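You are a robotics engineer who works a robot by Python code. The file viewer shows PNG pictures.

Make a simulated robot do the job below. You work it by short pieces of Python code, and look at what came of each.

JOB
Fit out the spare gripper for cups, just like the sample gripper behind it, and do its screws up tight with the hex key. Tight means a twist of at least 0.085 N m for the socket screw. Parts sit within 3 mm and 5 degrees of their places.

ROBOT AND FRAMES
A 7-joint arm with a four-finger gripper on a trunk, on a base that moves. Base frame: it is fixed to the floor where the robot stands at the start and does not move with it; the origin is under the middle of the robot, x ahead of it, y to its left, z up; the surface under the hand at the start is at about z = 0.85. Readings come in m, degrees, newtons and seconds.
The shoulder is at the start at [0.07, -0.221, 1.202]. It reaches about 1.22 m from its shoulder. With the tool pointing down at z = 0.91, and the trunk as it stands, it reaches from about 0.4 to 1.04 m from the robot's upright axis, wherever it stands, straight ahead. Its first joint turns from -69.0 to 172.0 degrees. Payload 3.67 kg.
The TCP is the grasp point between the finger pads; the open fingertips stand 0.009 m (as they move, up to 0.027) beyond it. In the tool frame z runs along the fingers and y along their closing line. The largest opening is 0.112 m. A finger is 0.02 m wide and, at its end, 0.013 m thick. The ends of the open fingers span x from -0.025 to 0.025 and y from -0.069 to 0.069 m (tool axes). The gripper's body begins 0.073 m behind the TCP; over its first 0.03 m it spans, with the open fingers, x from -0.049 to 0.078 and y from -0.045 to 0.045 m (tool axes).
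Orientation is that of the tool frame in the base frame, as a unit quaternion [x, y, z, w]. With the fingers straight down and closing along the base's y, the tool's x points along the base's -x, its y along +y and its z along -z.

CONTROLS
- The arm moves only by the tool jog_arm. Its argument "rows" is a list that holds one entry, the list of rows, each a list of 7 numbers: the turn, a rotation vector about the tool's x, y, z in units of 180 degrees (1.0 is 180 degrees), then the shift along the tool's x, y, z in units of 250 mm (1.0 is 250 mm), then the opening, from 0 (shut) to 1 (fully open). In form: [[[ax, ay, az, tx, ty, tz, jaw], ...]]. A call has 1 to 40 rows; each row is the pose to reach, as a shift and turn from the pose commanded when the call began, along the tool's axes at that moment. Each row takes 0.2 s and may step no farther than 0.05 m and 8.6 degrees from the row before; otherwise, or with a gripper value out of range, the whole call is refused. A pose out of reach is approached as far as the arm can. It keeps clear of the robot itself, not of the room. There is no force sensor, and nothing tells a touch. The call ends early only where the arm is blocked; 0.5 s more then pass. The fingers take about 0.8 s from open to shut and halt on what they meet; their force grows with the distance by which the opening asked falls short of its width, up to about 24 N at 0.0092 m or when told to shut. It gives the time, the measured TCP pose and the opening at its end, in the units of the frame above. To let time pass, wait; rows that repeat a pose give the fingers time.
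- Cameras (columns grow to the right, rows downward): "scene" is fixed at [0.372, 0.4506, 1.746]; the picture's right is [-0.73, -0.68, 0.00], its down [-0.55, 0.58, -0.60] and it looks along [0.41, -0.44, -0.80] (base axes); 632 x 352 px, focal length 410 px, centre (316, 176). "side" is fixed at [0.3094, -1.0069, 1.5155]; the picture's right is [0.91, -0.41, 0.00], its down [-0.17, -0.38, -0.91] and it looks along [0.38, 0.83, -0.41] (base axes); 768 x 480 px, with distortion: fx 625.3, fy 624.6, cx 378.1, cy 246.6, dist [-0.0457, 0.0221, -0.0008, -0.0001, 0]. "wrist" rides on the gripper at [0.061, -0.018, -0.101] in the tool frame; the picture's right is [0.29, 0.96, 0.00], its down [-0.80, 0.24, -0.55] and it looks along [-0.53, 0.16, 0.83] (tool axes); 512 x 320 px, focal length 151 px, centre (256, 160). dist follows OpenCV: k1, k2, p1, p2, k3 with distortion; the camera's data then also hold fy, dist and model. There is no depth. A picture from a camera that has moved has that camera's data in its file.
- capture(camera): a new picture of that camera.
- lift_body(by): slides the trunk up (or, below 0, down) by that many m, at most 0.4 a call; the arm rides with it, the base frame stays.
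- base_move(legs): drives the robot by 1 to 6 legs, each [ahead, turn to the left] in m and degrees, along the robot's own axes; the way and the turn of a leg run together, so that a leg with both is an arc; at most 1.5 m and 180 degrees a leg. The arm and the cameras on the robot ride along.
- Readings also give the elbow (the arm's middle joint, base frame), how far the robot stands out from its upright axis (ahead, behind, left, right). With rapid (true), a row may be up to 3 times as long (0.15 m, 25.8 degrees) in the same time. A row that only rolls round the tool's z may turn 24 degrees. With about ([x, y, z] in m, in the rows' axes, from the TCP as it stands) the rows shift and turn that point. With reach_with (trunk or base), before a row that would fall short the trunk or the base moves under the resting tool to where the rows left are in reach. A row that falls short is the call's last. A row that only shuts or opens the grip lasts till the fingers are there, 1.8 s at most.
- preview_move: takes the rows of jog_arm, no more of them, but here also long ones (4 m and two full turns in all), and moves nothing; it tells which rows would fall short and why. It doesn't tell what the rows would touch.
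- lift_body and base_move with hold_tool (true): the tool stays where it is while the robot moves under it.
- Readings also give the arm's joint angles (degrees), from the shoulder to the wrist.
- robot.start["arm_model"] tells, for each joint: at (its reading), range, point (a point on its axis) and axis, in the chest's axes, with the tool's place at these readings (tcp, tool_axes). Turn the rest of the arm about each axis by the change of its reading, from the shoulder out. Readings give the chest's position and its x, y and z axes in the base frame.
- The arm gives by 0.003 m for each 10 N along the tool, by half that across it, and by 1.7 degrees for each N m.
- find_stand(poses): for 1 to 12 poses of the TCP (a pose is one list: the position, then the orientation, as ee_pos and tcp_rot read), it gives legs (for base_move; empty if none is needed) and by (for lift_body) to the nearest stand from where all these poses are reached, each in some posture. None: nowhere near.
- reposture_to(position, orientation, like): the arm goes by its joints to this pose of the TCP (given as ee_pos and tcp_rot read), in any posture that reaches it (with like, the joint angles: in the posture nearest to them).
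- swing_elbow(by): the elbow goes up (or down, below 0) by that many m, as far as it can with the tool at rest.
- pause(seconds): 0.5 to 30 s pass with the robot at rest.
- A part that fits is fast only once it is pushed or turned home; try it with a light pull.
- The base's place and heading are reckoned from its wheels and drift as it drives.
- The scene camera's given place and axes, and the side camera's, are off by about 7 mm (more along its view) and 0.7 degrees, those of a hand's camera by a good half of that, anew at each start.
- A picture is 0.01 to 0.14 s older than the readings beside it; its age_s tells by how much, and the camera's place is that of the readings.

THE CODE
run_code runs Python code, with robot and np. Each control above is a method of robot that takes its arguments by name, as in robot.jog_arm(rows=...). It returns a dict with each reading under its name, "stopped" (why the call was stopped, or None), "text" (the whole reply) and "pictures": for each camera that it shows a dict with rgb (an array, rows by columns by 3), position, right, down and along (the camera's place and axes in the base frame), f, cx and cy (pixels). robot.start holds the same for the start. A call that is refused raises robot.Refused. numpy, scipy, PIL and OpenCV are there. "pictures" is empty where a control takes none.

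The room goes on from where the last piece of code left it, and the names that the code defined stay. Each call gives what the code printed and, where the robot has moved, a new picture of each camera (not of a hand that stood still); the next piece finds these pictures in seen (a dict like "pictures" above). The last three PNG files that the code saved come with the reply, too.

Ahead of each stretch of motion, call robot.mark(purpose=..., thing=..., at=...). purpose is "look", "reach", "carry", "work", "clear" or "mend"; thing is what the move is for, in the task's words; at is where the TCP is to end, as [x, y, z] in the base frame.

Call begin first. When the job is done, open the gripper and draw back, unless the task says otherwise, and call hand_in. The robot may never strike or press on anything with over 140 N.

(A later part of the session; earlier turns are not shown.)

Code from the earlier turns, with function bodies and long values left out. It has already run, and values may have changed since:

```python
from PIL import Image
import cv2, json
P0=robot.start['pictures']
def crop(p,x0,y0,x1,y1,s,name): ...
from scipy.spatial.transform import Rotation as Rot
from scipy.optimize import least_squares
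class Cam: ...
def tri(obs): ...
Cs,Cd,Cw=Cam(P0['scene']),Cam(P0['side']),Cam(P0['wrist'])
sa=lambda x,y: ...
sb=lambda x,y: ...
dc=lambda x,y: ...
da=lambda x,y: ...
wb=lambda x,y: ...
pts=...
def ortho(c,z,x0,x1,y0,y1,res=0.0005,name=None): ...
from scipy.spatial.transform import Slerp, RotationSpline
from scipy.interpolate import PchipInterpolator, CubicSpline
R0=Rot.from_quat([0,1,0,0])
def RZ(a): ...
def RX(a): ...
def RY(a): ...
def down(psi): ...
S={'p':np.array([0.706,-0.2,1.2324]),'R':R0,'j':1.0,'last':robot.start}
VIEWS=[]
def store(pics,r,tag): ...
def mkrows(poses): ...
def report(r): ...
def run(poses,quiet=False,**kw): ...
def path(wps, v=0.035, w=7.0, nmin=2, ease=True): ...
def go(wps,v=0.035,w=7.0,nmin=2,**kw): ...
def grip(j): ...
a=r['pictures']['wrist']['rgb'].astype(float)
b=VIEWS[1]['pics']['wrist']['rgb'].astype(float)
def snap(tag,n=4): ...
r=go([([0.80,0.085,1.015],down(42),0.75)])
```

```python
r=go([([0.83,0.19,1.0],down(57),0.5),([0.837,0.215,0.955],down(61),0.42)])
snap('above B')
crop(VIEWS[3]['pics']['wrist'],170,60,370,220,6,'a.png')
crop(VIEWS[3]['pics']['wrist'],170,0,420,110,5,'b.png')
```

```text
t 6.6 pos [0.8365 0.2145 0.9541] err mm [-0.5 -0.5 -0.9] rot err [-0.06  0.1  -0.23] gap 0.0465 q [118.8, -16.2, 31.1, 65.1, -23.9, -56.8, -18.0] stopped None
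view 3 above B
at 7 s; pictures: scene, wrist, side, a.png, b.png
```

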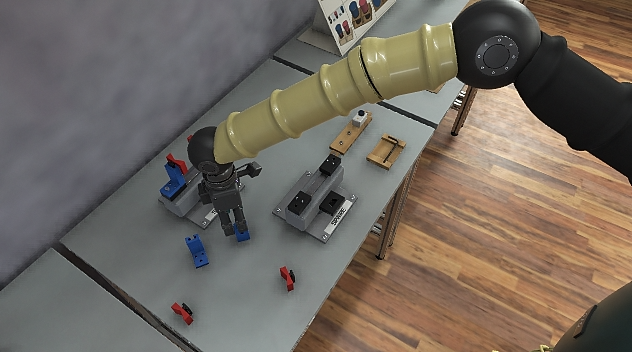

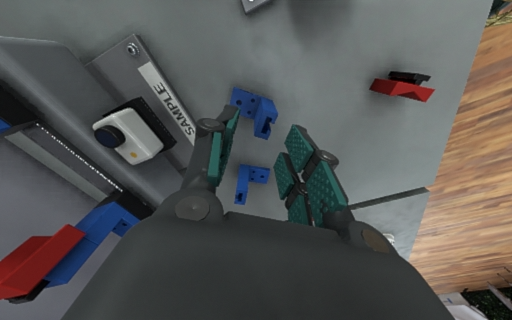

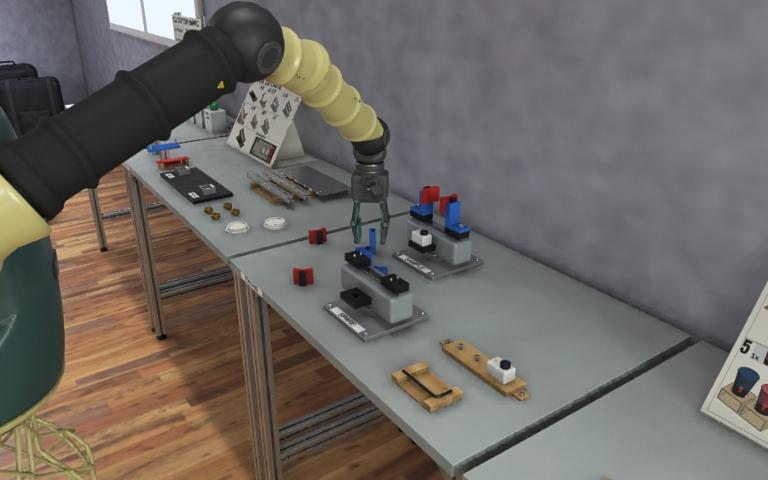

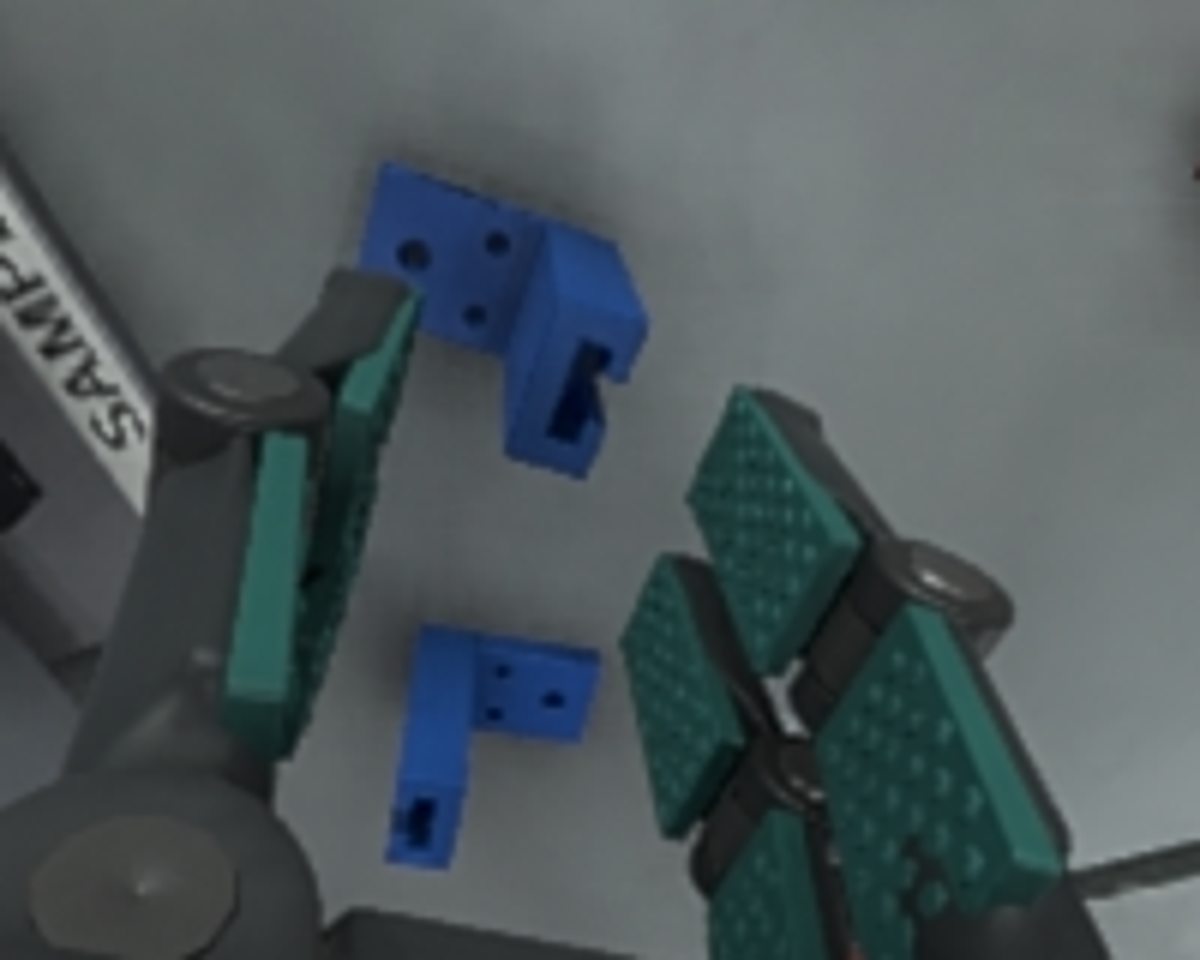

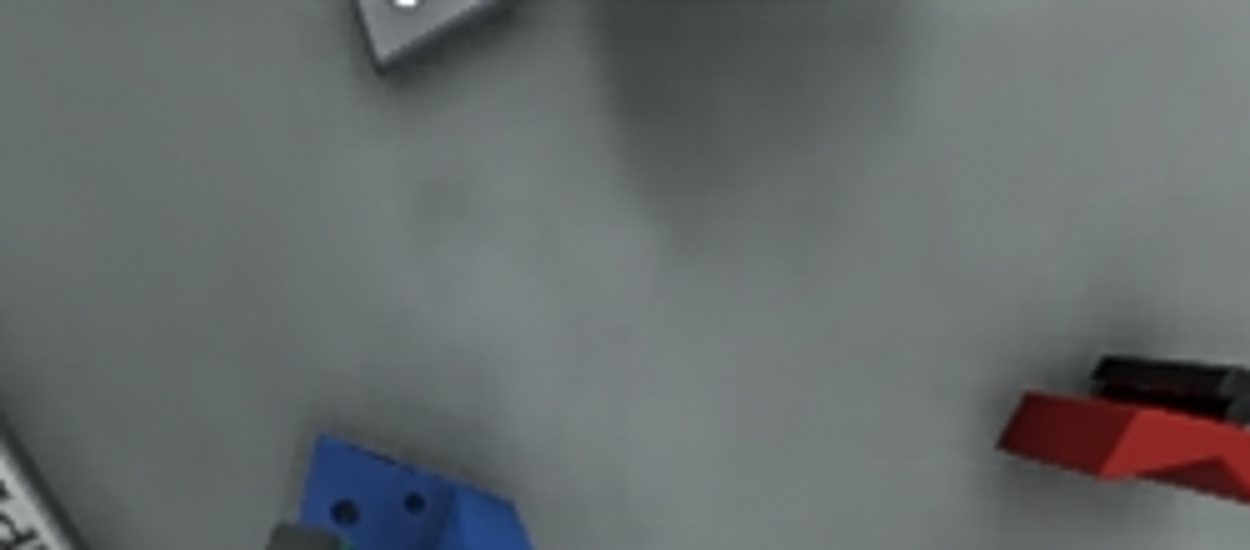

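```python
import copy
PR={};SG={};P_0={}
def par(n,v,s=None):
    PR[n]=float(v);P_0[n]=float(v)
    if s: SG[n]=s
def vec(P,n,k): return np.array([P[f'{n}{i}'] for i in range(k)])
def parv(n,v,s):
    for i,x in enumerate(v): par(f'{n}{i}',x,s[i] if hasattr(s,'__len__') else s)
D=np.pi/180
for n in('scene','side'): parv(n,np.zeros(6),[.007]*3+[.7*D]*3)
parv('he',np.zeros(6),[.004]*3+[.45*D]*3)
CT=np.array([0.0612,-0.0181,-0.1008]); RT=np.array([[0.2890,0.9573,0.0],[-0.7964,0.2404,-0.5549],[-0.5312,0.1604,0.8319]]).T
RT=Rot.from_matrix(RT).as_matrix()
def rv2m(v): return cv2.Rodrigues(np.asarray(v,float))[0]
def addview(i):
    V=VIEWS[i]; c=Cam(V['pics']['wrist'])
    Rt=c.R@RT.T; pt=c.pos-Rt@CT
    V['Rt']=Rot.concatenate([Rot.from_matrix(Rt),V['R']]).mean().as_matrix(); V['pt']=(pt+V['p'])/2
    V['cams']={k:Cam(p) for k,p in V['pics'].items()}
    parv(f'v{i}_',np.zeros(6),[.0004]*3+[.1*D]*3)
    print(i,'cam-derived tcp',pt,'reading',V['p'],'cmd',V['pc'],np.degrees((Rot.from_matrix(Rt)*V['R'].inv()).as_rotvec()).round(2))
def toolpose(P,i):
    V=VIEWS[i]; d=vec(P,f'v{i}_',6); return V['pt']+d[:3],rv2m(d[3:])@V['Rt']
def getcam(P,i,n):
    c=copy.copy(VIEWS[i]['cams'][n])
    if n=='wrist':
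        p,R=toolpose(P,i); d=vec(P,'he',6); c.pos=p+R@(CT+d[:3]); c.R=R@rv2m(d[3:])@RT
    else:
        d=vec(P,n,6); c.pos=c.pos+d[:3]; c.R=rv2m(d[3:])@c.R
    return c
for i in range(4): addview(i)
w1=lambda x,y:(230+x/5.5,55+y/5.5); w1b=lambda x,y:(80+x/7,y/7); w2=lambda x,y:(130+x/4,20+y/4); w3=lambda x,y:(170+x/6,60+y/6)
nm={id(Cs):'scene',id(Cd):'side',id(Cw):'wrist'}
OB={k:[(0,nm[id(c)],uv) for c,uv in o] for k,o in pts.items() if k not in('pad1','pad2','fingA_top')}
def ad(k,*o): OB.setdefault(k,[]).extend(o)
ad('sp_scr_fl',(1,'wrist',w1(648,283)),(2,'wrist',w2(782,150)))
ad('sp_scr_fr',(1,'wrist',w1(293,113)))
ad('sp_scr_br',(1,'wrist',w1(123,480)),(2,'wrist',w2(221,102)))
ad('sp_scr_bl',(1,'wrist',w1(425,588)),(2,'wrist',w2(491,399)),(0,'scene',sb(111,720)))
ad('holeR',(1,'wrist',w1(177,420)))
ad('holeL',(2,'wrist',w2(708,392)),(0,'scene',sb(215,694)))
ad('pinRf',(1,'wrist',w1(250,420)));ad('pinRb',(1,'wrist',w1(223,476)))
ad('pinLf',(2,'wrist',w2(710,330)));ad('pinLb',(2,'wrist',w2(655,373)))
ad('screw2',(1,'wrist',w1b(568,712)));ad('lens',(1,'wrist',w1b(185,620)))
ad('keylong',(1,'wrist',w1b(832,150)));ad('keyshort',(1,'wrist',w1b(335,120)))
ad('fingA_hole',(2,'wrist',w2(630,713)),(3,'wrist',w3(553,698)))
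ad('fingB_hole',(2,'wrist',w2(523,579)),(3,'wrist',w3(414,254)),(0,'side',dc(513,496)))
ad('B_pin1',(2,'wrist',w2(553,565)),(3,'wrist',w3(497,242)))
ad('B_pin2',(2,'wrist',w2(553,590)),(3,'wrist',w3(475,315)))
ad('B_top_of',(2,'wrist',w2(581,666)),(3,'wrist',w3(505,455)),(0,'scene',sa(466,568)))
ad('B_top_if',(2,'wrist',w2(611,666)),(3,'wrist',w3(585,478)),(0,'scene',sa(473,603)))
ad('B_top_in',(3,'wrist',w3(649,320)),(0,'scene',sa(537,585)))
ad('B_foot',(2,'wrist',w2(503,550)),(3,'wrist',w3(387,163)))
ad('sa_scr_fl',(2,'wrist',w2(473,697)));ad('sa_scr_fr',(3,'wrist',(132.5,49)),(1,'wrist',w1(270,780)))
ad('sa_lens',(3,'wrist',(107.5,137.5)))
ad('jR_ob',(1,'wrist',w1(117,463)),(0,'scene',sb(420,384)),(0,'side',dc(645,570)))
ad('jR_ib',(1,'wrist',w1(292,520)),(0,'scene',sb(354,466)),(0,'side',dc(570,518)))
ad('jL_ob',(2,'wrist',w2(682,455)),(0,'scene',sb(165,700)))
ad('jL_of',(2,'wrist',w2(780,382)),(0,'scene',sb(232,733)),(0,'side',dc(325,415)))
ad('jL_ib',(2,'wrist',w2(570,308)),(0,'scene',sb(243,604)))
ad('pl_fr',(1,'wrist',w1(272,72)),(0,'scene',sb(589,638)),(0,'side',dc(422,846)))
ad('pl_fl',(2,'wrist',w2(817,153)),(0,'scene',sb(392,912)),(0,'side',dc(217,680)))
ad('pl_bl',(2,'wrist',w2(493,428)),(0,'scene',sb(72,733)))
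ad('pl_br',(2,'wrist',w2(183,102)),(0,'scene',sb(281,484)),(0,'side',dc(745,728)))
ad('br_bl',(1,'wrist',w1(530,398)),(2,'wrist',w2(661,117)),(0,'scene',sb(355,693)))
ad('br_fl',(1,'wrist',w1(612,282)),(2,'wrist',w2(777,8)),(0,'side',dc(301,610)))
ad('br_br',(1,'wrist',w1(372,320)),(0,'scene',sb(428,603)),(0,'side',dc(455,642)))
ad('lab_fr',(1,'wrist',w1(343,107)),(0,'scene',sb(552,676)),(0,'side',dc(392,815)))
ad('lab_br',(1,'wrist',w1(318,165)),(0,'scene',sb(519,660)),(0,'side',dc(427,800)))
ad('lab_fl',(1,'wrist',w1(630,240)),(2,'wrist',w2(787,92)),(0,'scene',sb(420,864)),(0,'side',dc(253,695)))
# pad corners in the tool frame, view 0 (open): tip z 0.009
def fit(fun,names,loss='soft_l1',verbose=False,nfev=30):
    x0=np.array([PR[n] for n in names]); sc=np.array([SG.get(n,0.01) for n in names])
    def f(x):
        P=dict(PR);P.update(zip(names,x0+x*1e-3))
        return np.r_[fun(P),[(P[n]-P_0[n])/SG[n] for n in names if n in SG]]
    nd=len(fun(PR))
    def lossf(z):
        rho=np.empty((3,len(z))); t=1+z; rho[0]=np.log(t);rho[1]=1/t;rho[2]=-1/t**2
        rho[0,nd:]=z[nd:];rho[1,nd:]=1;rho[2,nd:]=0
        return rho
    r=least_squares(f,np.zeros(len(names)),loss=lossf,f_scale=1.5,diff_step=None,max_nfev=nfev,x_scale='jac',jac=lambda x:numjac(f,x))
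    PR.update(zip(names,x0+r.x*1e-3))
    try: sd=np.sqrt(np.diag(np.linalg.inv(r.jac.T@r.jac)))
    except Exception: sd=np.full(len(names),np.nan)
    return r.fun[:nd],dict(zip(names,sd))
def numjac(f,x,h=1e-3):
    f0=f(x);J=np.empty((len(f0),len(x)))
    for k in range(len(x)):
        y=x.copy();y[k]+=h;J[:,k]=(f(y)-f0)/h
    return J
def ptres(P):
    C={};out=[]
    for k,o in OB.items():
        X=vec(P,'X'+k,3)
        for i,n,uv in o:
            if (i,n) not in C: C[i,n]=getcam(P,i,n)
            out.append((C[i,n].proj(X)-uv)/0.35)
    return np.concatenate(out)
names=[n for n in PR]
for k,o in OB.items():
    parv('X'+k,tri([(getcam(PR,i,n),uv) for i,n,uv in o])[0],0.1); names+=[f'X{k}{j}' for j in range(3)]
import time;t0=time.time()
res,sd=fit(ptres,names); print(time.time()-t0,np.sqrt(np.mean(res**2))*0.35,np.abs(res).max()*.35)
for n in('scene','side','he','v0_','v1_','v2_','v3_'): print(n,(vec(PR,n,6)*[1e3,1e3,1e3,1/D,1/D,1/D]).round(2),np.array([sd[f'{n}{j}'] for j in range(3)]).round(2))
for k in OB: print(k,vec(PR,'X'+k,3))
```

```text
0 cam-derived tcp [ 0.7064 -0.2009  1.2318] reading [ 0.706  -0.2001  1.2324] cmd [ 0.706  -0.2     1.2324] [-0.07 -0.06 -0.01]
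1 cam-derived tcp [ 0.7647 -0.0763  1.0501] reading [ 0.7654 -0.0764  1.0502] cmd [ 0.765 -0.075  1.05 ] [-0.14  0.01  0.01]
2 cam-derived tcp [0.7994 0.0844 1.0151] reading [0.8005 0.0846 1.0152] cmd [0.8   0.085 1.015] [ 0.12 -0.07  0.03]
3 cam-derived tcp [0.838  0.2143 0.9549] reading [0.8365 0.2145 0.9541] cmd [0.837 0.215 0.955] [-0.06 -0.07 -0.17]
31.9957537651062 0.35547966945746534 2.066683493571702
scene [-3.06 -4.28 -4.75 -0.17  0.13  0.04] [4.18 3.33 4.48]
side [-4.59 -0.85  0.47  0.01  0.1   0.21] [4.84 4.97 4.46]
he [-0.89 -1.52 -0.15 -0.1   0.01 -0.13] [1.75 1.95 3.28]
v0_ [-0.23  0.09  0.11  0.06  0.07 -0.02] [0.38 0.38 0.39]
v1_ [-0.26  0.11  0.11  0.04  0.01 -0.01] [0.35 0.35 0.36]
v2_ [ 0.43 -0.29 -0.16 -0.03  0.04  0.09] [0.32 0.34 0.36]
v3_ [ 0.38  0.36 -0.08  0.05 -0.01 -0.01] [0.37 0.37 0.39]
sp_scr_fl [0.6821 0.0787 0.8567]
sp_scr_fr [ 0.7058 -0.0582  0.8588]
sp_scr_br [ 0.8428 -0.0346  0.8579]
pinLf [0.7432 0.0866 0.9587]
pinLb [0.7592 0.0894 0.9585]
pinRf [ 0.7665 -0.0443  0.9588]
pinRb [ 0.7827 -0.0411  0.9582]
holeR [ 0.7777 -0.0582  0.9545]
screw1 [ 0.8482 -0.1751  0.8651]
screw2 [ 0.8562 -0.2198  0.8656]
lens [ 0.8684 -0.2877  0.8903]
keylong [ 0.7161 -0.2012  0.8641]
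keyshort [ 0.7648 -0.2865  0.8638]
keybend [ 0.7328 -0.2905  0.864 ]
sock [0.713  0.0134 0.9066]
sa_scr_fl [0.926  0.2531 0.8564]
sa_scr_fr [0.9498 0.1159 0.8577]
sa_screwR [1.0218 0.1178 0.967 ]
sa_screwL [0.9937 0.2792 0.9646]
sa_lens [0.9641 0.1803 0.9342]
fingA_hole [0.8511 0.3205 0.8525]
sp_scr_bl [0.8184 0.1013 0.8576]
holeL [0.7485 0.1036 0.9539]
fingB_hole [0.856  0.1927 0.8541]
B_pin1 [0.838  0.1937 0.8555]
B_pin2 [0.846  0.2074 0.856 ]
B_top_of [0.8414 0.2186 0.9071]
B_top_if [0.8285 0.2279 0.9037]
B_top_in [0.813  0.2013 0.9042]
B_foot [0.8569 0.1748 0.8509]
jR_ob [ 0.7958 -0.0648  0.9524]
jR_ib [ 0.7863 -0.0145  0.9525]
jL_ob [0.7614 0.118  0.9524]
jL_of [0.7312 0.1108 0.9547]
jL_ib [0.7706 0.0655 0.9522]
pl_fr [ 0.7003 -0.0692  0.855 ]
pl_fl [0.6713 0.0863 0.8538]
pl_bl [0.8264 0.1147 0.853 ]
pl_br [ 0.8549 -0.0419  0.8545]
br_bl [0.727  0.0438 0.9111]
br_fl [0.6916 0.0382 0.9067]
br_br [ 0.7392 -0.0105  0.9051]
lab_fr [ 0.6965 -0.0448  0.8558]
lab_br [ 0.713  -0.0411  0.8561]
lab_fl [0.6766 0.0631 0.8573]
at 7 s; pictures: none, as the robot has not moved
```

```python
from scipy.ndimage import map_coordinates, gaussian_filter1d
def rect(x0,x1,y0,y1): return np.array([[x0,y0],[x1,y0],[x1,y1],[x0,y1]],float)
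def circ(x,y,r,n=16):
    a=np.arange(n)*2*np.pi/n; r=r*(1+(np.pi/n)**2/3); return np.c_[x+r*np.cos(a),y+r*np.sin(a)]
def pr(poly,z0,z1,col,T=None,smooth=False):
    k=len(poly); V=np.r_[np.c_[poly,np.full(k,z0)],np.c_[poly,np.full(k,z1)]]
    if T is not None: V=V@T[0].T+T[1]
    return (V,col,smooth or k>10)
def box(x0,x1,y0,y1,z0,z1,col,T=None): return pr(rect(x0,x1,y0,y1),z0,z1,col,T)
def rzm(a): c,s=np.cos(a),np.sin(a); return np.array([[c,-s,0],[s,c,0],[0,0,1.]])
def xf(L,R,p): return [(V@R.T+p,c,s) for V,c,s in L]
def planes(V):
    k=len(V)//2; c=V.mean(0); ax=V[k]-V[0]
    N=np.cross(np.roll(V[:k],-1,0)-V[:k],V[k:]-V[:k]); N=np.r_[N,[np.cross(V[1]-V[0],V[2]-V[1])],[np.cross(V[k+1]-V[k],V[k+2]-V[k+1])]]
    N/=np.linalg.norm(N,axis=1,keepdims=True)+1e-18; A=np.r_[V[:k],[V[0]],[V[k]]]
    N*=np.sign(np.sum(N*(A-c),1))[:,None]; return N,np.sum(N*A,1)
def cast(sol,o,d):
    # returns depth, id (0 background, -1 not to be fitted)
    T=np.full(len(d),9.);I=np.zeros(len(d),np.int64)
    for on,(V,col,sm) in sol:
        c=V.mean(0);rad=np.linalg.norm(V-c,axis=1).max(); oc=c-o; b=d@oc
        m=np.where(oc@oc-b*b<rad*rad*1.01)[0]
        if not len(m): continue
        N,h=planes(V); den=d[m]@N.T; den[np.abs(den)<1e-12]=1e-12; t=(h-N@o)/den
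        te=np.where(den<0,t,-9);tx=np.where(den>0,t,9).min(1); f=te.argmax(1);te=te.max(1)
        ok=(te<tx)&(te>0.005)&(te<T[m]); k=len(V)//2
        ids=np.array([-1 if col[0]=='_' else (hash((on,col,'s' if(sm and j<k) or col[0]=='~' else tuple(np.round(N[j]*8).astype(int))))%10**9+1) for j in range(k+2)])
        T[m[ok]]=te[ok];I[m[ok]]=ids[f[ok]]
    return T,I
OBJ={}   # name -> fn(P,i) -> list of prisms in the base frame, or None
def scene_solids(P,i):
    out=[]
    for on,fn in OBJ.items():
        L=fn(P,i)
        if L: out+=[(on,s) for s in L]
    return out
def samples(P,i,cn,objs,step=1.5,clear=2.0):
    c=getcam(P,i,cn); sol=scene_solids(P,i); H,W=c.rgb.shape[:2]; out={}
    for on in objs:
        L=OBJ[on](P,i)
        if not L: continue
        VV=np.concatenate([s[0] for s in L]); off=0;A=[];B=[];Tt=[]
        dep=(VV-c.pos)@c.R[:,2]; U=c.proj(VV)
        for V,col,sm in L:
            k=len(V)//2
            if col[0]!='_':
                thin=np.linalg.norm(V[k]-V[0])<3e-4
                E=[(k+j,k+(j+1)%k) for j in range(k)]
                if not thin: E+=[(j,(j+1)%k) for j in range(k)]+[(j,j+k) for j in range(k)]
                for a,b in E:
                    a+=off;b+=off
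                    if min(dep[a],dep[b])<0.01: continue
                    n=int(min(150,max(1,round(np.linalg.norm(U[a]-U[b])/step))))
                    A+=[a]*n;B+=[b]*n;Tt+=list((np.arange(n)+.5)/n)
            off+=len(V)
        if not A: continue
        A,B,Tt=np.array(A),np.array(B),np.array(Tt); X=VV[A]+(VV[B]-VV[A])*Tt[:,None]; u=c.proj(X)
        tg=c.proj(X+(VV[B]-VV[A])*1e-3)-u; tg/=np.linalg.norm(tg,axis=1,keepdims=True)+1e-15; nn=np.c_[-tg[:,1],tg[:,0]]
        ok=(u[:,0]>4)&(u[:,0]<W-4)&(u[:,1]>4)&(u[:,1]<H-4)
        A,B,Tt,X,u,nn=[z[ok] for z in(A,B,Tt,X,u,nn)]
        if not len(A): continue
        offs=np.array([-clear,-clear/2,-.08,.08,clear/2,clear])
        T,I=cast(sol,c.pos,c.ray((u[:,None]+offs[None,:,None]*nn[:,None]).reshape(-1,2))); T=T.reshape(-1,6);I=I.reshape(-1,6)
        dist=np.linalg.norm(X-c.pos,axis=1)
        vis=(I[:,2]!=I[:,3])&(np.abs(np.minimum(T[:,2],T[:,3])-dist)<0.0006+dist/c.f*0.8)
        good=vis&(I[:,0]==I[:,2])&(I[:,1]==I[:,2])&(I[:,4]==I[:,3])&(I[:,5]==I[:,3])&(I.min(1)>=0)
        out[on]=dict(A=A[vis],B=B[vis],t=Tt[vis],u=u[vis],n=nn[vis],good=good[vis])
    return c,out
def measure(c,u,nn,rng,thr):
    s=np.arange(-rng-1.5,rng+1.51,0.25); im=c.rgb.astype(np.float32); tg=np.c_[nn[:,1],-nn[:,0]]
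    if not hasattr(c,'_sp'):
        from scipy.ndimage import spline_filter
        c._sp=[spline_filter(im[...,k],3) for k in range(3)]
    prof=0
    for a in(-.6,0,.6):
        q=u[:,None]+s[None,:,None]*nn[:,None]+a*tg[:,None]-0.5
        prof=prof+np.stack([map_coordinates(c._sp[k],[q[...,1],q[...,0]],order=3,prefilter=False,mode='nearest') for k in range(3)],-1)/3
    g=np.linalg.norm(gaussian_filter1d(prof,2.0,axis=1,order=1,mode='nearest'),axis=2)*4
    pk=(g[:,1:-1]>=g[:,:-2])&(g[:,1:-1]>g[:,2:])&(np.abs(s[1:-1])<=rng)
    sc=np.where(pk,g[:,1:-1]*np.exp(-.5*(s[1:-1]/rng)**2*1.5),0); j=sc.argmax(1)+1; r=np.arange(len(u))
    a,b,d=g[r,j-1],g[r,j],g[r,j+1]; e=s[j]+0.25*0.5*(a-d)/(a-2*b+d-1e-9)
    return e,b,(sc.max(1)>0)&(b>thr)
class Trk(dict):
    def __getitem__(s,k): s.used.add(k); return dict.__getitem__(s,k)
def edgegroups(views,objs,rng=2.0,thr=6,sig=0.35,clear=2.0):
    G=[]
    for i,cn in views:
        c,o=samples(PR,i,cn,objs,clear=clear)
        for on,d in o.items():
            g=d['good']
            if g.sum()<1: continue
            e,b,ok=measure(c,d['u'][g],d['n'][g],rng,thr)
            base=VIEWS[i]['cams'][cn]; base._sp=c._sp
            if ok.sum()<1: continue
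            A,B,t,u,n=[d[k][g][ok] for k in('A','B','t','u','n')]; m=u+n*e[ok,None]; w=1/np.sqrt(sig**2+(3/b[ok])**2)
            def f(P,i=i,cn=cn,on=on,A=A,B=B,t=t,m=m,n=n,w=w):
                VV=np.concatenate([s[0] for s in OBJ[on](P,i)])
                return np.sum((getcam(P,i,cn).proj(VV[A]+(VV[B]-VV[A])*t[:,None])-m)*n,1)*w
            f.w=w;f.tag=(i,cn,on);G.append(f)
    return G
def ptgroup(i,cn,Xf,uv,sig=0.4):
    f=lambda P:((getcam(P,i,cn).proj(Xf(P))-np.array(uv))/sig).ravel()
    f.w=1/sig;f.tag=(i,cn,'pt');return f
def solve(G,free,it=3,cs=1.5):
    used=[]
    for f in G:
        T=Trk(PR);T.used=set();f(T);used.append(T.used)
    allu=set().union(*used); names=[n for n in PR if n in allu and free(n)]; ix={n:k for k,n in enumerate(names)}
    for _ in range(it):
        H=np.eye(len(names))*1e-2;g=np.zeros(len(names))
        for f,us in zip(G,used):
            r=f(PR); ns=[n for n in us if n in ix]
            if not ns: continue
            J=np.empty((len(r),len(ns)))
            for k,n in enumerate(ns):
                v=PR[n];PR[n]=v+1e-6;J[:,k]=(f(PR)-r)/1e-6;PR[n]=v
            w=1/(1+(r/cs)**2); ii=[ix[n] for n in ns]; H[np.ix_(ii,ii)]+=J.T@(J*w[:,None]); g[ii]+=J.T@(r*w)
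        for n,k in ix.items():
            if n in SG: H[k,k]+=1/SG[n]**2; g[k]+=(PR[n]-P_0[n])/SG[n]**2
        dx=-np.linalg.solve(H,g)
        for n,k in ix.items(): PR[n]+=dx[k]
    return dict(zip(names,np.sqrt(np.diag(np.linalg.inv(H)))))
def stats(G):
    d={}
    for f in G: d.setdefault(f.tag,[]).append(f(PR)/f.w)
    print('; '.join(f'{k[0]}{k[1][:2]}:{k[2]} n{len(np.concatenate(v))} {np.median(np.abs(np.concatenate(v))):.2f}' for k,v in d.items()))
def overlay(i,cn,bx,s,name,objs=None,gam=1.0,extra=None,P=None):
    P=P or PR
    c,o=samples(P,i,cn,list(OBJ) if objs is None else objs,step=1.0); x0,y0,x1,y1=[int(z) for z in bx]
    rgb=(255*(c.rgb/255.)**gam).astype(np.uint8)
    im=np.array(Image.fromarray(rgb).crop((x0,y0,x1,y1)).resize((int((x1-x0)*s),int((y1-y0)*s)),Image.BICUBIC))
    for on,d in o.items():
        for u,g in zip(d['u'],d['good']):
            cv2.circle(im,(int(((u[0]-x0)*s-.5)*8),int(((u[1]-y0)*s-.5)*8)),8,(255,255,0) if g else(255,0,255),-1,cv2.LINE_AA,3)
    if extra is not None:
        for u in c.proj(np.array(extra)): cv2.drawMarker(im,(int((u[0]-x0)*s),int((u[1]-y0)*s)),(0,255,0),cv2.MARKER_CROSS,10,1)
    if name: Image.fromarray(im).save(name)
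    return im
# ---- hand
for n,v,s in[('padxi',.005,.001),('padxo',.025,.001),('padL',.040,.004),('padT',.003,.001),('gap0',0,.0005),('hL',.05,.01),('hy',.024,.01),('hz',.027,.001)]: par(n,v,s)
def tipz(g,P=PR): return P['hz']-P['hL']+np.sqrt(P['hL']**2-(g/2+.0065-P['hy'])**2)
def handlocal(P,g,tz):
    L=[]
    for sy in(1,-1):
        for sx in(1,-1):
            a,b=sorted([sx*P['padxi'],sx*P['padxo']]); y=g/2
            L.append(box(a,b,sy*y,sy*(y+P['padT']),tz-P['padL'],tz,'pad%d%d'%(sx,sy)))
            L.append(box(a+.0003,b-.0003,sy*(y+P['padT']),sy*(y+.013),tz-.046,tz-.0002,'~fing'))
            Tm=(np.array([[0,0,1.],[1,0,0],[0,1,0]]),np.zeros(3))
            L.append(pr(circ(sy*(y+.009),tz-.048,.0095,8),a-.004,b+.004,'_k',Tm))
            L.append(pr(np.array([[sy*(y-.002),tz-.046],[sy*(y+.018),tz-.05],[sy*.038,-.075],[sy*.012,-.07]]),a-.002,b+.002,'_p',Tm))
    L+=[box(-.036,.036,-.046,.046,-.145,-.066,'_b'),pr(circ(0,0,.04,8),-.27,-.145,'_b')]
    return L
def hand(P,i):
    p,R=toolpose(P,i); g=VIEWS[i]['gap']+P['gap0']+P[f'dg{i}']; return xf(handlocal(P,g,tipz(VIEWS[i]['gap'],P)+P[f'dt{i}']),R,p)
OBJ['hand']=hand
for i in range(4): par(f'dg{i}',0,.0003);par(f'dt{i}',0,.0003)
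def padpt(i,sx,outer,sy,tip):
    def f(P):
        p,R=toolpose(P,i); g=VIEWS[i]['gap']+P['gap0']+P[f'dg{i}']
        return p+R@np.array([sx*(P['padxo'] if outer else P['padxi']),sy*g/2,tipz(VIEWS[i]['gap'],P)+P[f'dt{i}']-(0 if tip else P['padL'])])
    return f
G=[]
keys=[(1,1,1,1),(1,0,1,1),(1,0,1,0),(1,1,1,0),(-1,0,1,1),(-1,1,1,1),(-1,1,1,0),(-1,0,1,0),(1,1,-1,1),(1,1,-1,0)]
for i,m,U in[(3,w3,[(740,386),(686,497),(762,675),(843,550),(662,555),(621,640),(667,838),(725,745),(424,292),(365,412)]),(2,w2,[(735,454),(697,523),(777,652),(833,575),(676,563),(644,620),(697,762),(740,703),(346,335),(262,412)]),(1,w1,[(518,460),(461,550),(597,753),(690,648),(428,610),(381,688),None,(540,820),None,None]),(0,wb,[(685,376),(637,455),(760,627),(847,545),(603,497),(565,565),(648,745),(712,682),(61,188),None])]:
    for k,u in zip(keys,U):
        if u: G.append(ptgroup(i,'wrist',padpt(i,*k),m(*u)))
GP=list(G)
f=lambda P:np.array([(tipz(.112,P)-.009)/.0004]); f.w=1;f.tag=(0,'--','tip');GP.append(f)
sd=solve(GP,lambda n:not n.startswith('v'),it=6);stats(GP)
for n in sd: print(n,round(PR[n]*1000,2),round(sd[n]*1000,2),end=' | ')
overlay(3,'wrist',(170,60,370,220),6,'a.png');overlay(0,'side',(340,90,460,200),8,'b.png')
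```

```text
3wr:pt n20 0.48; 2wr:pt n20 0.18; 1wr:pt n14 0.31; 0wr:pt n18 0.33; 0--:tip n1 0.15
he0 -2.75 0.53 | he1 -5.47 0.6 | he2 -1.12 0.83 | he3 -13.91 4.12 | he4 12.52 3.34 | he5 -11.44 2.61 | padxi 5.81 0.11 | padxo 23.66 0.19 | padL 45.75 0.34 | gap0 0.72 0.42 | hL 55.36 4.81 | hy 21.99 2.35 | hz 26.69 0.63 | dg0 -0.28 0.26 | dt0 0.13 0.28 | dg1 0.06 0.26 | dt1 -0.17 0.23 | dg2 0.1 0.24 | dt2 0.07 0.25 | dg3 0.38 0.25 | dt3 -0.02 0.27 |
at 7 s; pictures: a.png, b.png
```

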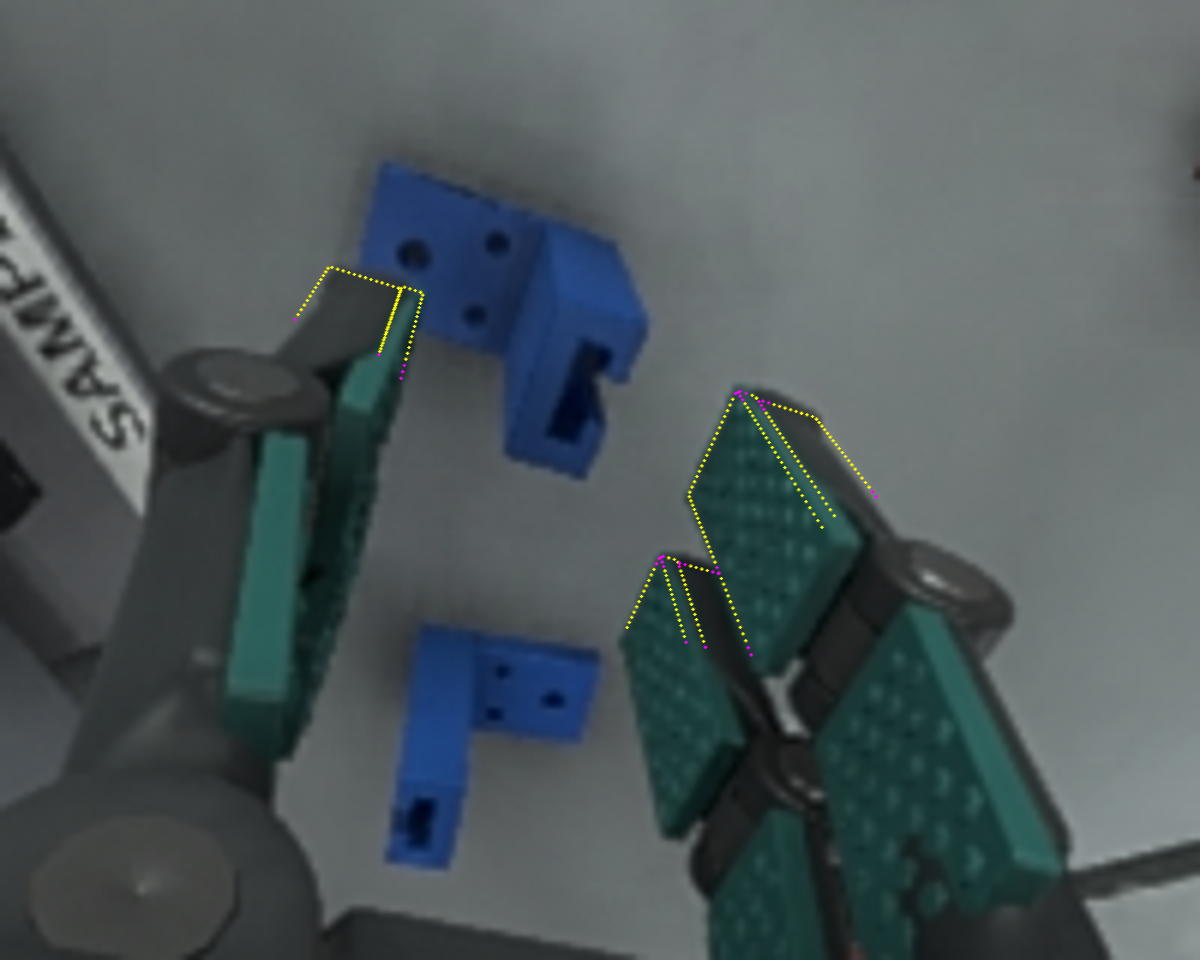

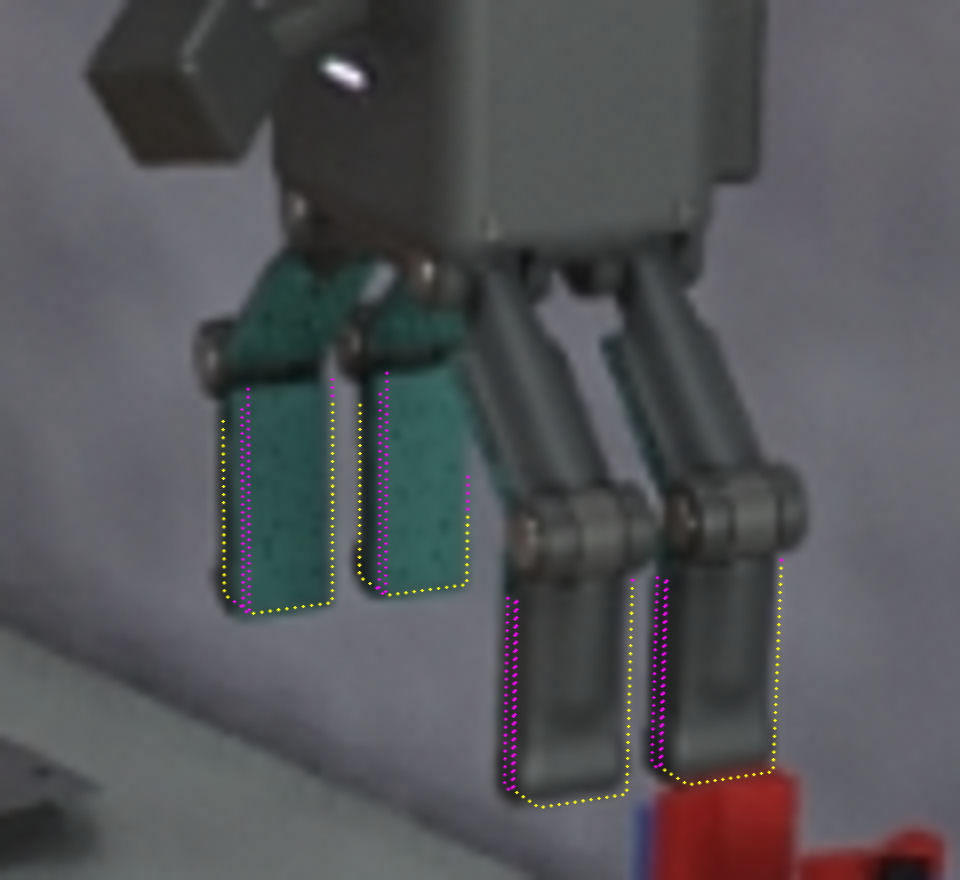

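```python
def pars(s,**k):
    for n,v in k.items(): par(n,v,s)
pars(.004,zt=.847,plh=.008,plw=.08,plu=.08,jz=.106,jt=.014,jw=.0155,j0=.041,j1=.092,hv=.082,pv=.0665,pu=.008,bw=.024,bv=.096,bz1=.088,bz0=.025,
     bru0=-.0676,brv=.0275,brz=.061,brt=.01,lu0=-.077,lu1=-.06,lv=.055,tru0=-.055,tru1=-.042,trw0=.011,trw1=.007,railw=.009)
pars(.001,hr=.0026,pinr=.0017,pinh=.006)
pars(.01,spx=.7632,spy=.0225,sax=1.0075,say=.1985); pars(.05,spa=10.3*D,saa=10.3*D)
def gripbase(P,x,y,a,sample):
    z=P['jz'];e=2e-5
    L=[box(-P['plu'],P['plu'],-P['plw'],P['plw'],0,P['plh'],'~pl'),box(P['lu0'],P['lu1'],-P['lv'],P['lv'],P['plh'],P['plh']+2e-4,'lab'),
       box(-P['bw'],P['bw'],-P['bv'],P['bv'],P['bz0'],P['bz1'],'_body'),box(P['bru0'],-P['bw'],-P['brv'],P['brv'],P['brz']-P['brt'],P['brz'],'~br')]
    if not sample: L.append(pr(np.array([[P['tru0'],-P['trw0']],[P['tru1'],-P['trw1']],[P['tru1'],P['trw1']],[P['tru0'],P['trw0']]]),P['brz'],P['brz']+e,'trap'))
    else: L.append(box(-.066,-.03,-.024,.024,P['brz'],P['brz']+.035,'_cam'))
    for s in(1,-1):
        L.append(box(-P['jw'],P['jw'],s*P['j0'],s*P['j1'],z-P['jt'],z,'~jaw'))
        if not sample:
            L.append(pr(circ(0,s*P['hv'],P['hr']),z,z+e,'hole'))
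            for t in(1,-1): L.append(pr(circ(t*P['pu'],s*P['pv'],P['pinr'],8),z,z+P['pinh'],'_pin'))
        else: L.append(box(-.024,.024,s*.02,s*.053,z+.033,z+.07,'_pad'))
        for t in(1,-1): L.append(pr(circ(t*.0695,s*.0695,.006,8),P['plh'],P['plh']+.003,'_scr'))
    return xf(L,rzm(a),np.array([x,y,P['zt']]))
OBJ['spare']=lambda P,i:gripbase(P,P['spx'],P['spy'],P['spa'],False)
OBJ['sample']=lambda P,i:gripbase(P,P['sax'],P['say'],P['saa'],True)
pars(.003,fL=.051,fw=.015,ft=.008,fU=.016,fH=.058,fpx=.0255,fhx=.041,fpy=.008,s0=.004,s1=.01,sw=.0085,sn=.004,sd=.022);pars(.001,fpr=.0022,fhr=.003)
def fingerlocal(P):
    w=P['fw'];H=P['fH'];z=H-P['sd'];e=2e-5
    L=[box(0,P['fL'],-w,w,0,P['ft'],'b'),box(0,P['fU'],-w,w,P['ft'],z,'b'),box(P['s1'],P['fU'],-w,w,z,H,'b')]
    for s in(1,-1):
        L+=[box(P['s0'],P['s1'],s*P['sw'],s*w,z,H,'b'),box(0,P['s0'],s*P['sn'],s*w,z,H,'b'),pr(circ(P['fpx'],s*P['fpy'],P['fpr']),P['ft'],P['ft']+e,'h')]
    L.append(pr(circ(P['fhx'],0,P['fhr']),P['ft'],P['ft']+e,'h'))
    return L
STATE={}  # name -> list of (first view, pose function)
def posefn(name):
    def f(P,i):
        g=None
        for i0,h in STATE[name]:
            if i>=i0: g=h
        return g(P,i) if g else None
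    return f
def placed(name,local):
    pf=posefn(name)
    def f(P,i):
        T=pf(P,i); return xf(local(P),*T) if T else None
    OBJ[name]=f
def ontable(n,x,y,a,zf=lambda P:P['zt']):
    par(n+'x',x,.01);par(n+'y',y,.01);par(n+'a',a*D,.1)
    return lambda P,i:(rzm(P[n+'a']),np.array([P[n+'x'],P[n+'y'],zf(P)]))
STATE['B']=[(0,ontable('B',.8205,.2146,-30.5))]; STATE['A']=[(0,ontable('A',.8885,.3045,157))]
placed('A',fingerlocal);placed('B',fingerlocal)
def onjaw(pre,s):
    def f(P,i):
        R=rzm(P[pre+'a']); return R@rzm(s*np.pi/2),np.array([P[pre+'x'],P[pre+'y'],P['zt']])+R@np.array([0,s*(P['pv']-P['fpx']),P['jz']])
    return f
for n,s in(('saL',1),('saR',-1)): STATE[n]=[(0,onjaw('sa',s))]; placed(n,fingerlocal)
def spw(P,u,v,z,pre='sp'): return np.array([P[pre+'x'],P[pre+'y'],P['zt']])+rzm(P[pre+'a'])@np.array([u,v,z])
def fpt(name,fn): 
    def f(P,i=0):
        R,p=posefn(name)(P,0); return p+R@np.array(fn(P))
    return f
MAP={'holeR':lambda P:spw(P,0,-P['hv'],P['jz']),'holeL':lambda P:spw(P,0,P['hv'],P['jz']),
 'fingA_hole':fpt('A',lambda P:[P['fhx'],0,P['ft']]),'fingB_hole':fpt('B',lambda P:[P['fhx'],0,P['ft']]),
 'B_pin1':fpt('B',lambda P:[P['fpx'],-P['fpy'],P['ft']]),'B_pin2':fpt('B',lambda P:[P['fpx'],P['fpy'],P['ft']]),
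 'B_top_of':fpt('B',lambda P:[P['fU'],P['fw'],P['fH']]),'B_top_if':fpt('B',lambda P:[0,P['fw'],P['fH']]),'B_top_in':fpt('B',lambda P:[0,-P['fw'],P['fH']]),
 'jR_ob':lambda P:spw(P,P['jw'],-P['j1'],P['jz']),'jR_ib':lambda P:spw(P,P['jw'],-P['j0'],P['jz']),'jL_ob':lambda P:spw(P,P['jw'],P['j1'],P['jz']),'jL_of':lambda P:spw(P,-P['jw'],P['j1'],P['jz']),
 'br_fl':lambda P:spw(P,P['bru0'],P['brv'],P['brz']),
 'lab_fr':lambda P:spw(P,P['lu0'],-P['lv'],P['plh']),'lab_br':lambda P:spw(P,P['lu1'],-P['lv'],P['plh']),'lab_fl':lambda P:spw(P,P['lu0'],P['lv'],P['plh'])}
pars(.003,scu=.0695,scz=.010,pinz=.005)
for k,(a,b) in dict(fl=(-1,1),fr=(-1,-1),bl=(1,1),br=(1,-1)).items():
    MAP['pl_'+k]=lambda P,a=a,b=b:spw(P,a*P['plu'],b*P['plw'],P['plh'])
    for pre in('sp','sa'): MAP[pre+'_scr_'+k]=lambda P,a=a,b=b,pre=pre:spw(P,a*P['scu'],b*P['scu'],P['scz'],pre)
for k,(a,b) in dict(Lf=(-1,1),Rf=(-1,-1),Lb=(1,1),Rb=(1,-1)).items(): MAP['pin'+k]=lambda P,a=a,b=b:spw(P,a*P['pu'],b*P['pv'],P['jz']+P['pinz'])
par('sascz',.012,.005)
MAP['sa_screwR']=lambda P:spw(P,0,-P['hv'],P['jz']+P['sascz'],'sa');MAP['sa_screwL']=lambda P:spw(P,0,P['hv'],P['jz']+P['sascz'],'sa')
GS=[ptgroup(i,n,MAP.get(k,lambda P,k=k:vec(P,'X'+k,3)),uv,0.5) for k,o in OB.items() for i,n,uv in o]
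t0=time.time();sd=solve(GS+GP,lambda n:True,it=5);print(time.time()-t0);stats(GS+GP)
def show(sd,skip=('X','v','dg','dt')):
    print(' | '.join(f'{n} {PR[n]*1000:.2f}±{sd[n]*1000:.2f}' for n in sd if not n.startswith(skip)))
show(sd)
overlay(1,'wrist',(230,55,430,215),5.5,'a.png');overlay(0,'side',(300,170,500,350),6,'b.png');overlay(3,'wrist',(0,20,300,300),4,'c.png')
```

```text
2.2953922748565674
0sc:pt n80 0.20; 0si:pt n66 0.21; 0wr:pt n48 0.18; 1wr:pt n56 0.34; 2wr:pt n66 0.22; 3wr:pt n40 0.13; 0--:tip n1 0.12
scene0 -3.81±3.24 | scene1 -8.83±2.92 | scene2 -8.36±3.07 | scene3 -0.67±2.91 | scene4 -1.90±3.42 | scene5 0.37±2.45 | side0 -3.69±3.28 | side1 -3.99±3.23 | side2 -2.33±3.48 | side3 2.79±2.34 | side4 0.08±2.75 | side5 5.00±2.18 | he0 -1.43±0.40 | he1 -4.60±0.29 | he2 -0.42±0.73 | he3 -9.07±1.77 | he4 1.26±1.74 | he5 -4.97±1.71 | padxi 5.82±0.11 | padxo 23.67±0.18 | padL 45.53±0.31 | gap0 0.52±0.41 | hL 55.08±4.81 | hy 22.21±2.34 | hz 26.57±0.62 | zt 847.76±1.59 | plh 8.25±1.42 | plw 78.99±0.38 | plu 78.77±0.38 | jz 106.80±1.42 | jw 15.63±0.29 | j0 41.26±0.70 | j1 92.73±0.43 | hv 81.97±0.40 | pv 66.35±0.30 | pu 8.09±0.23 | bru0 -67.47±0.45 | brv 27.89±0.49 | brz 59.52±1.57 | lu0 -77.26±0.46 | lu1 -60.13±0.64 | lv 54.24±0.42 | spx 763.66±0.41 | spy 21.61±0.46 | sax 1006.56±0.90 | say 196.24±0.88 | spa 176.37±2.27 | saa 177.00±5.84 | fw 15.13±0.31 | ft 7.44±1.48 | fU 15.29±0.60 | fH 58.82±1.49 | fpx 24.62±0.55 | fhx 40.76±0.64 | fpy 8.06±0.41 | Bx 821.80±0.48 | By 212.92±0.72 | Ba -533.97±13.76 | Ax 888.89±1.77 | Ay 302.67±3.64 | Aa 2746.45±92.70 | scu 69.38±0.25 | scz 10.42±1.39 | pinz 4.55±0.58 | sascz 13.92±1.09
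at 7 s; pictures: a.png, b.png, c.png
```

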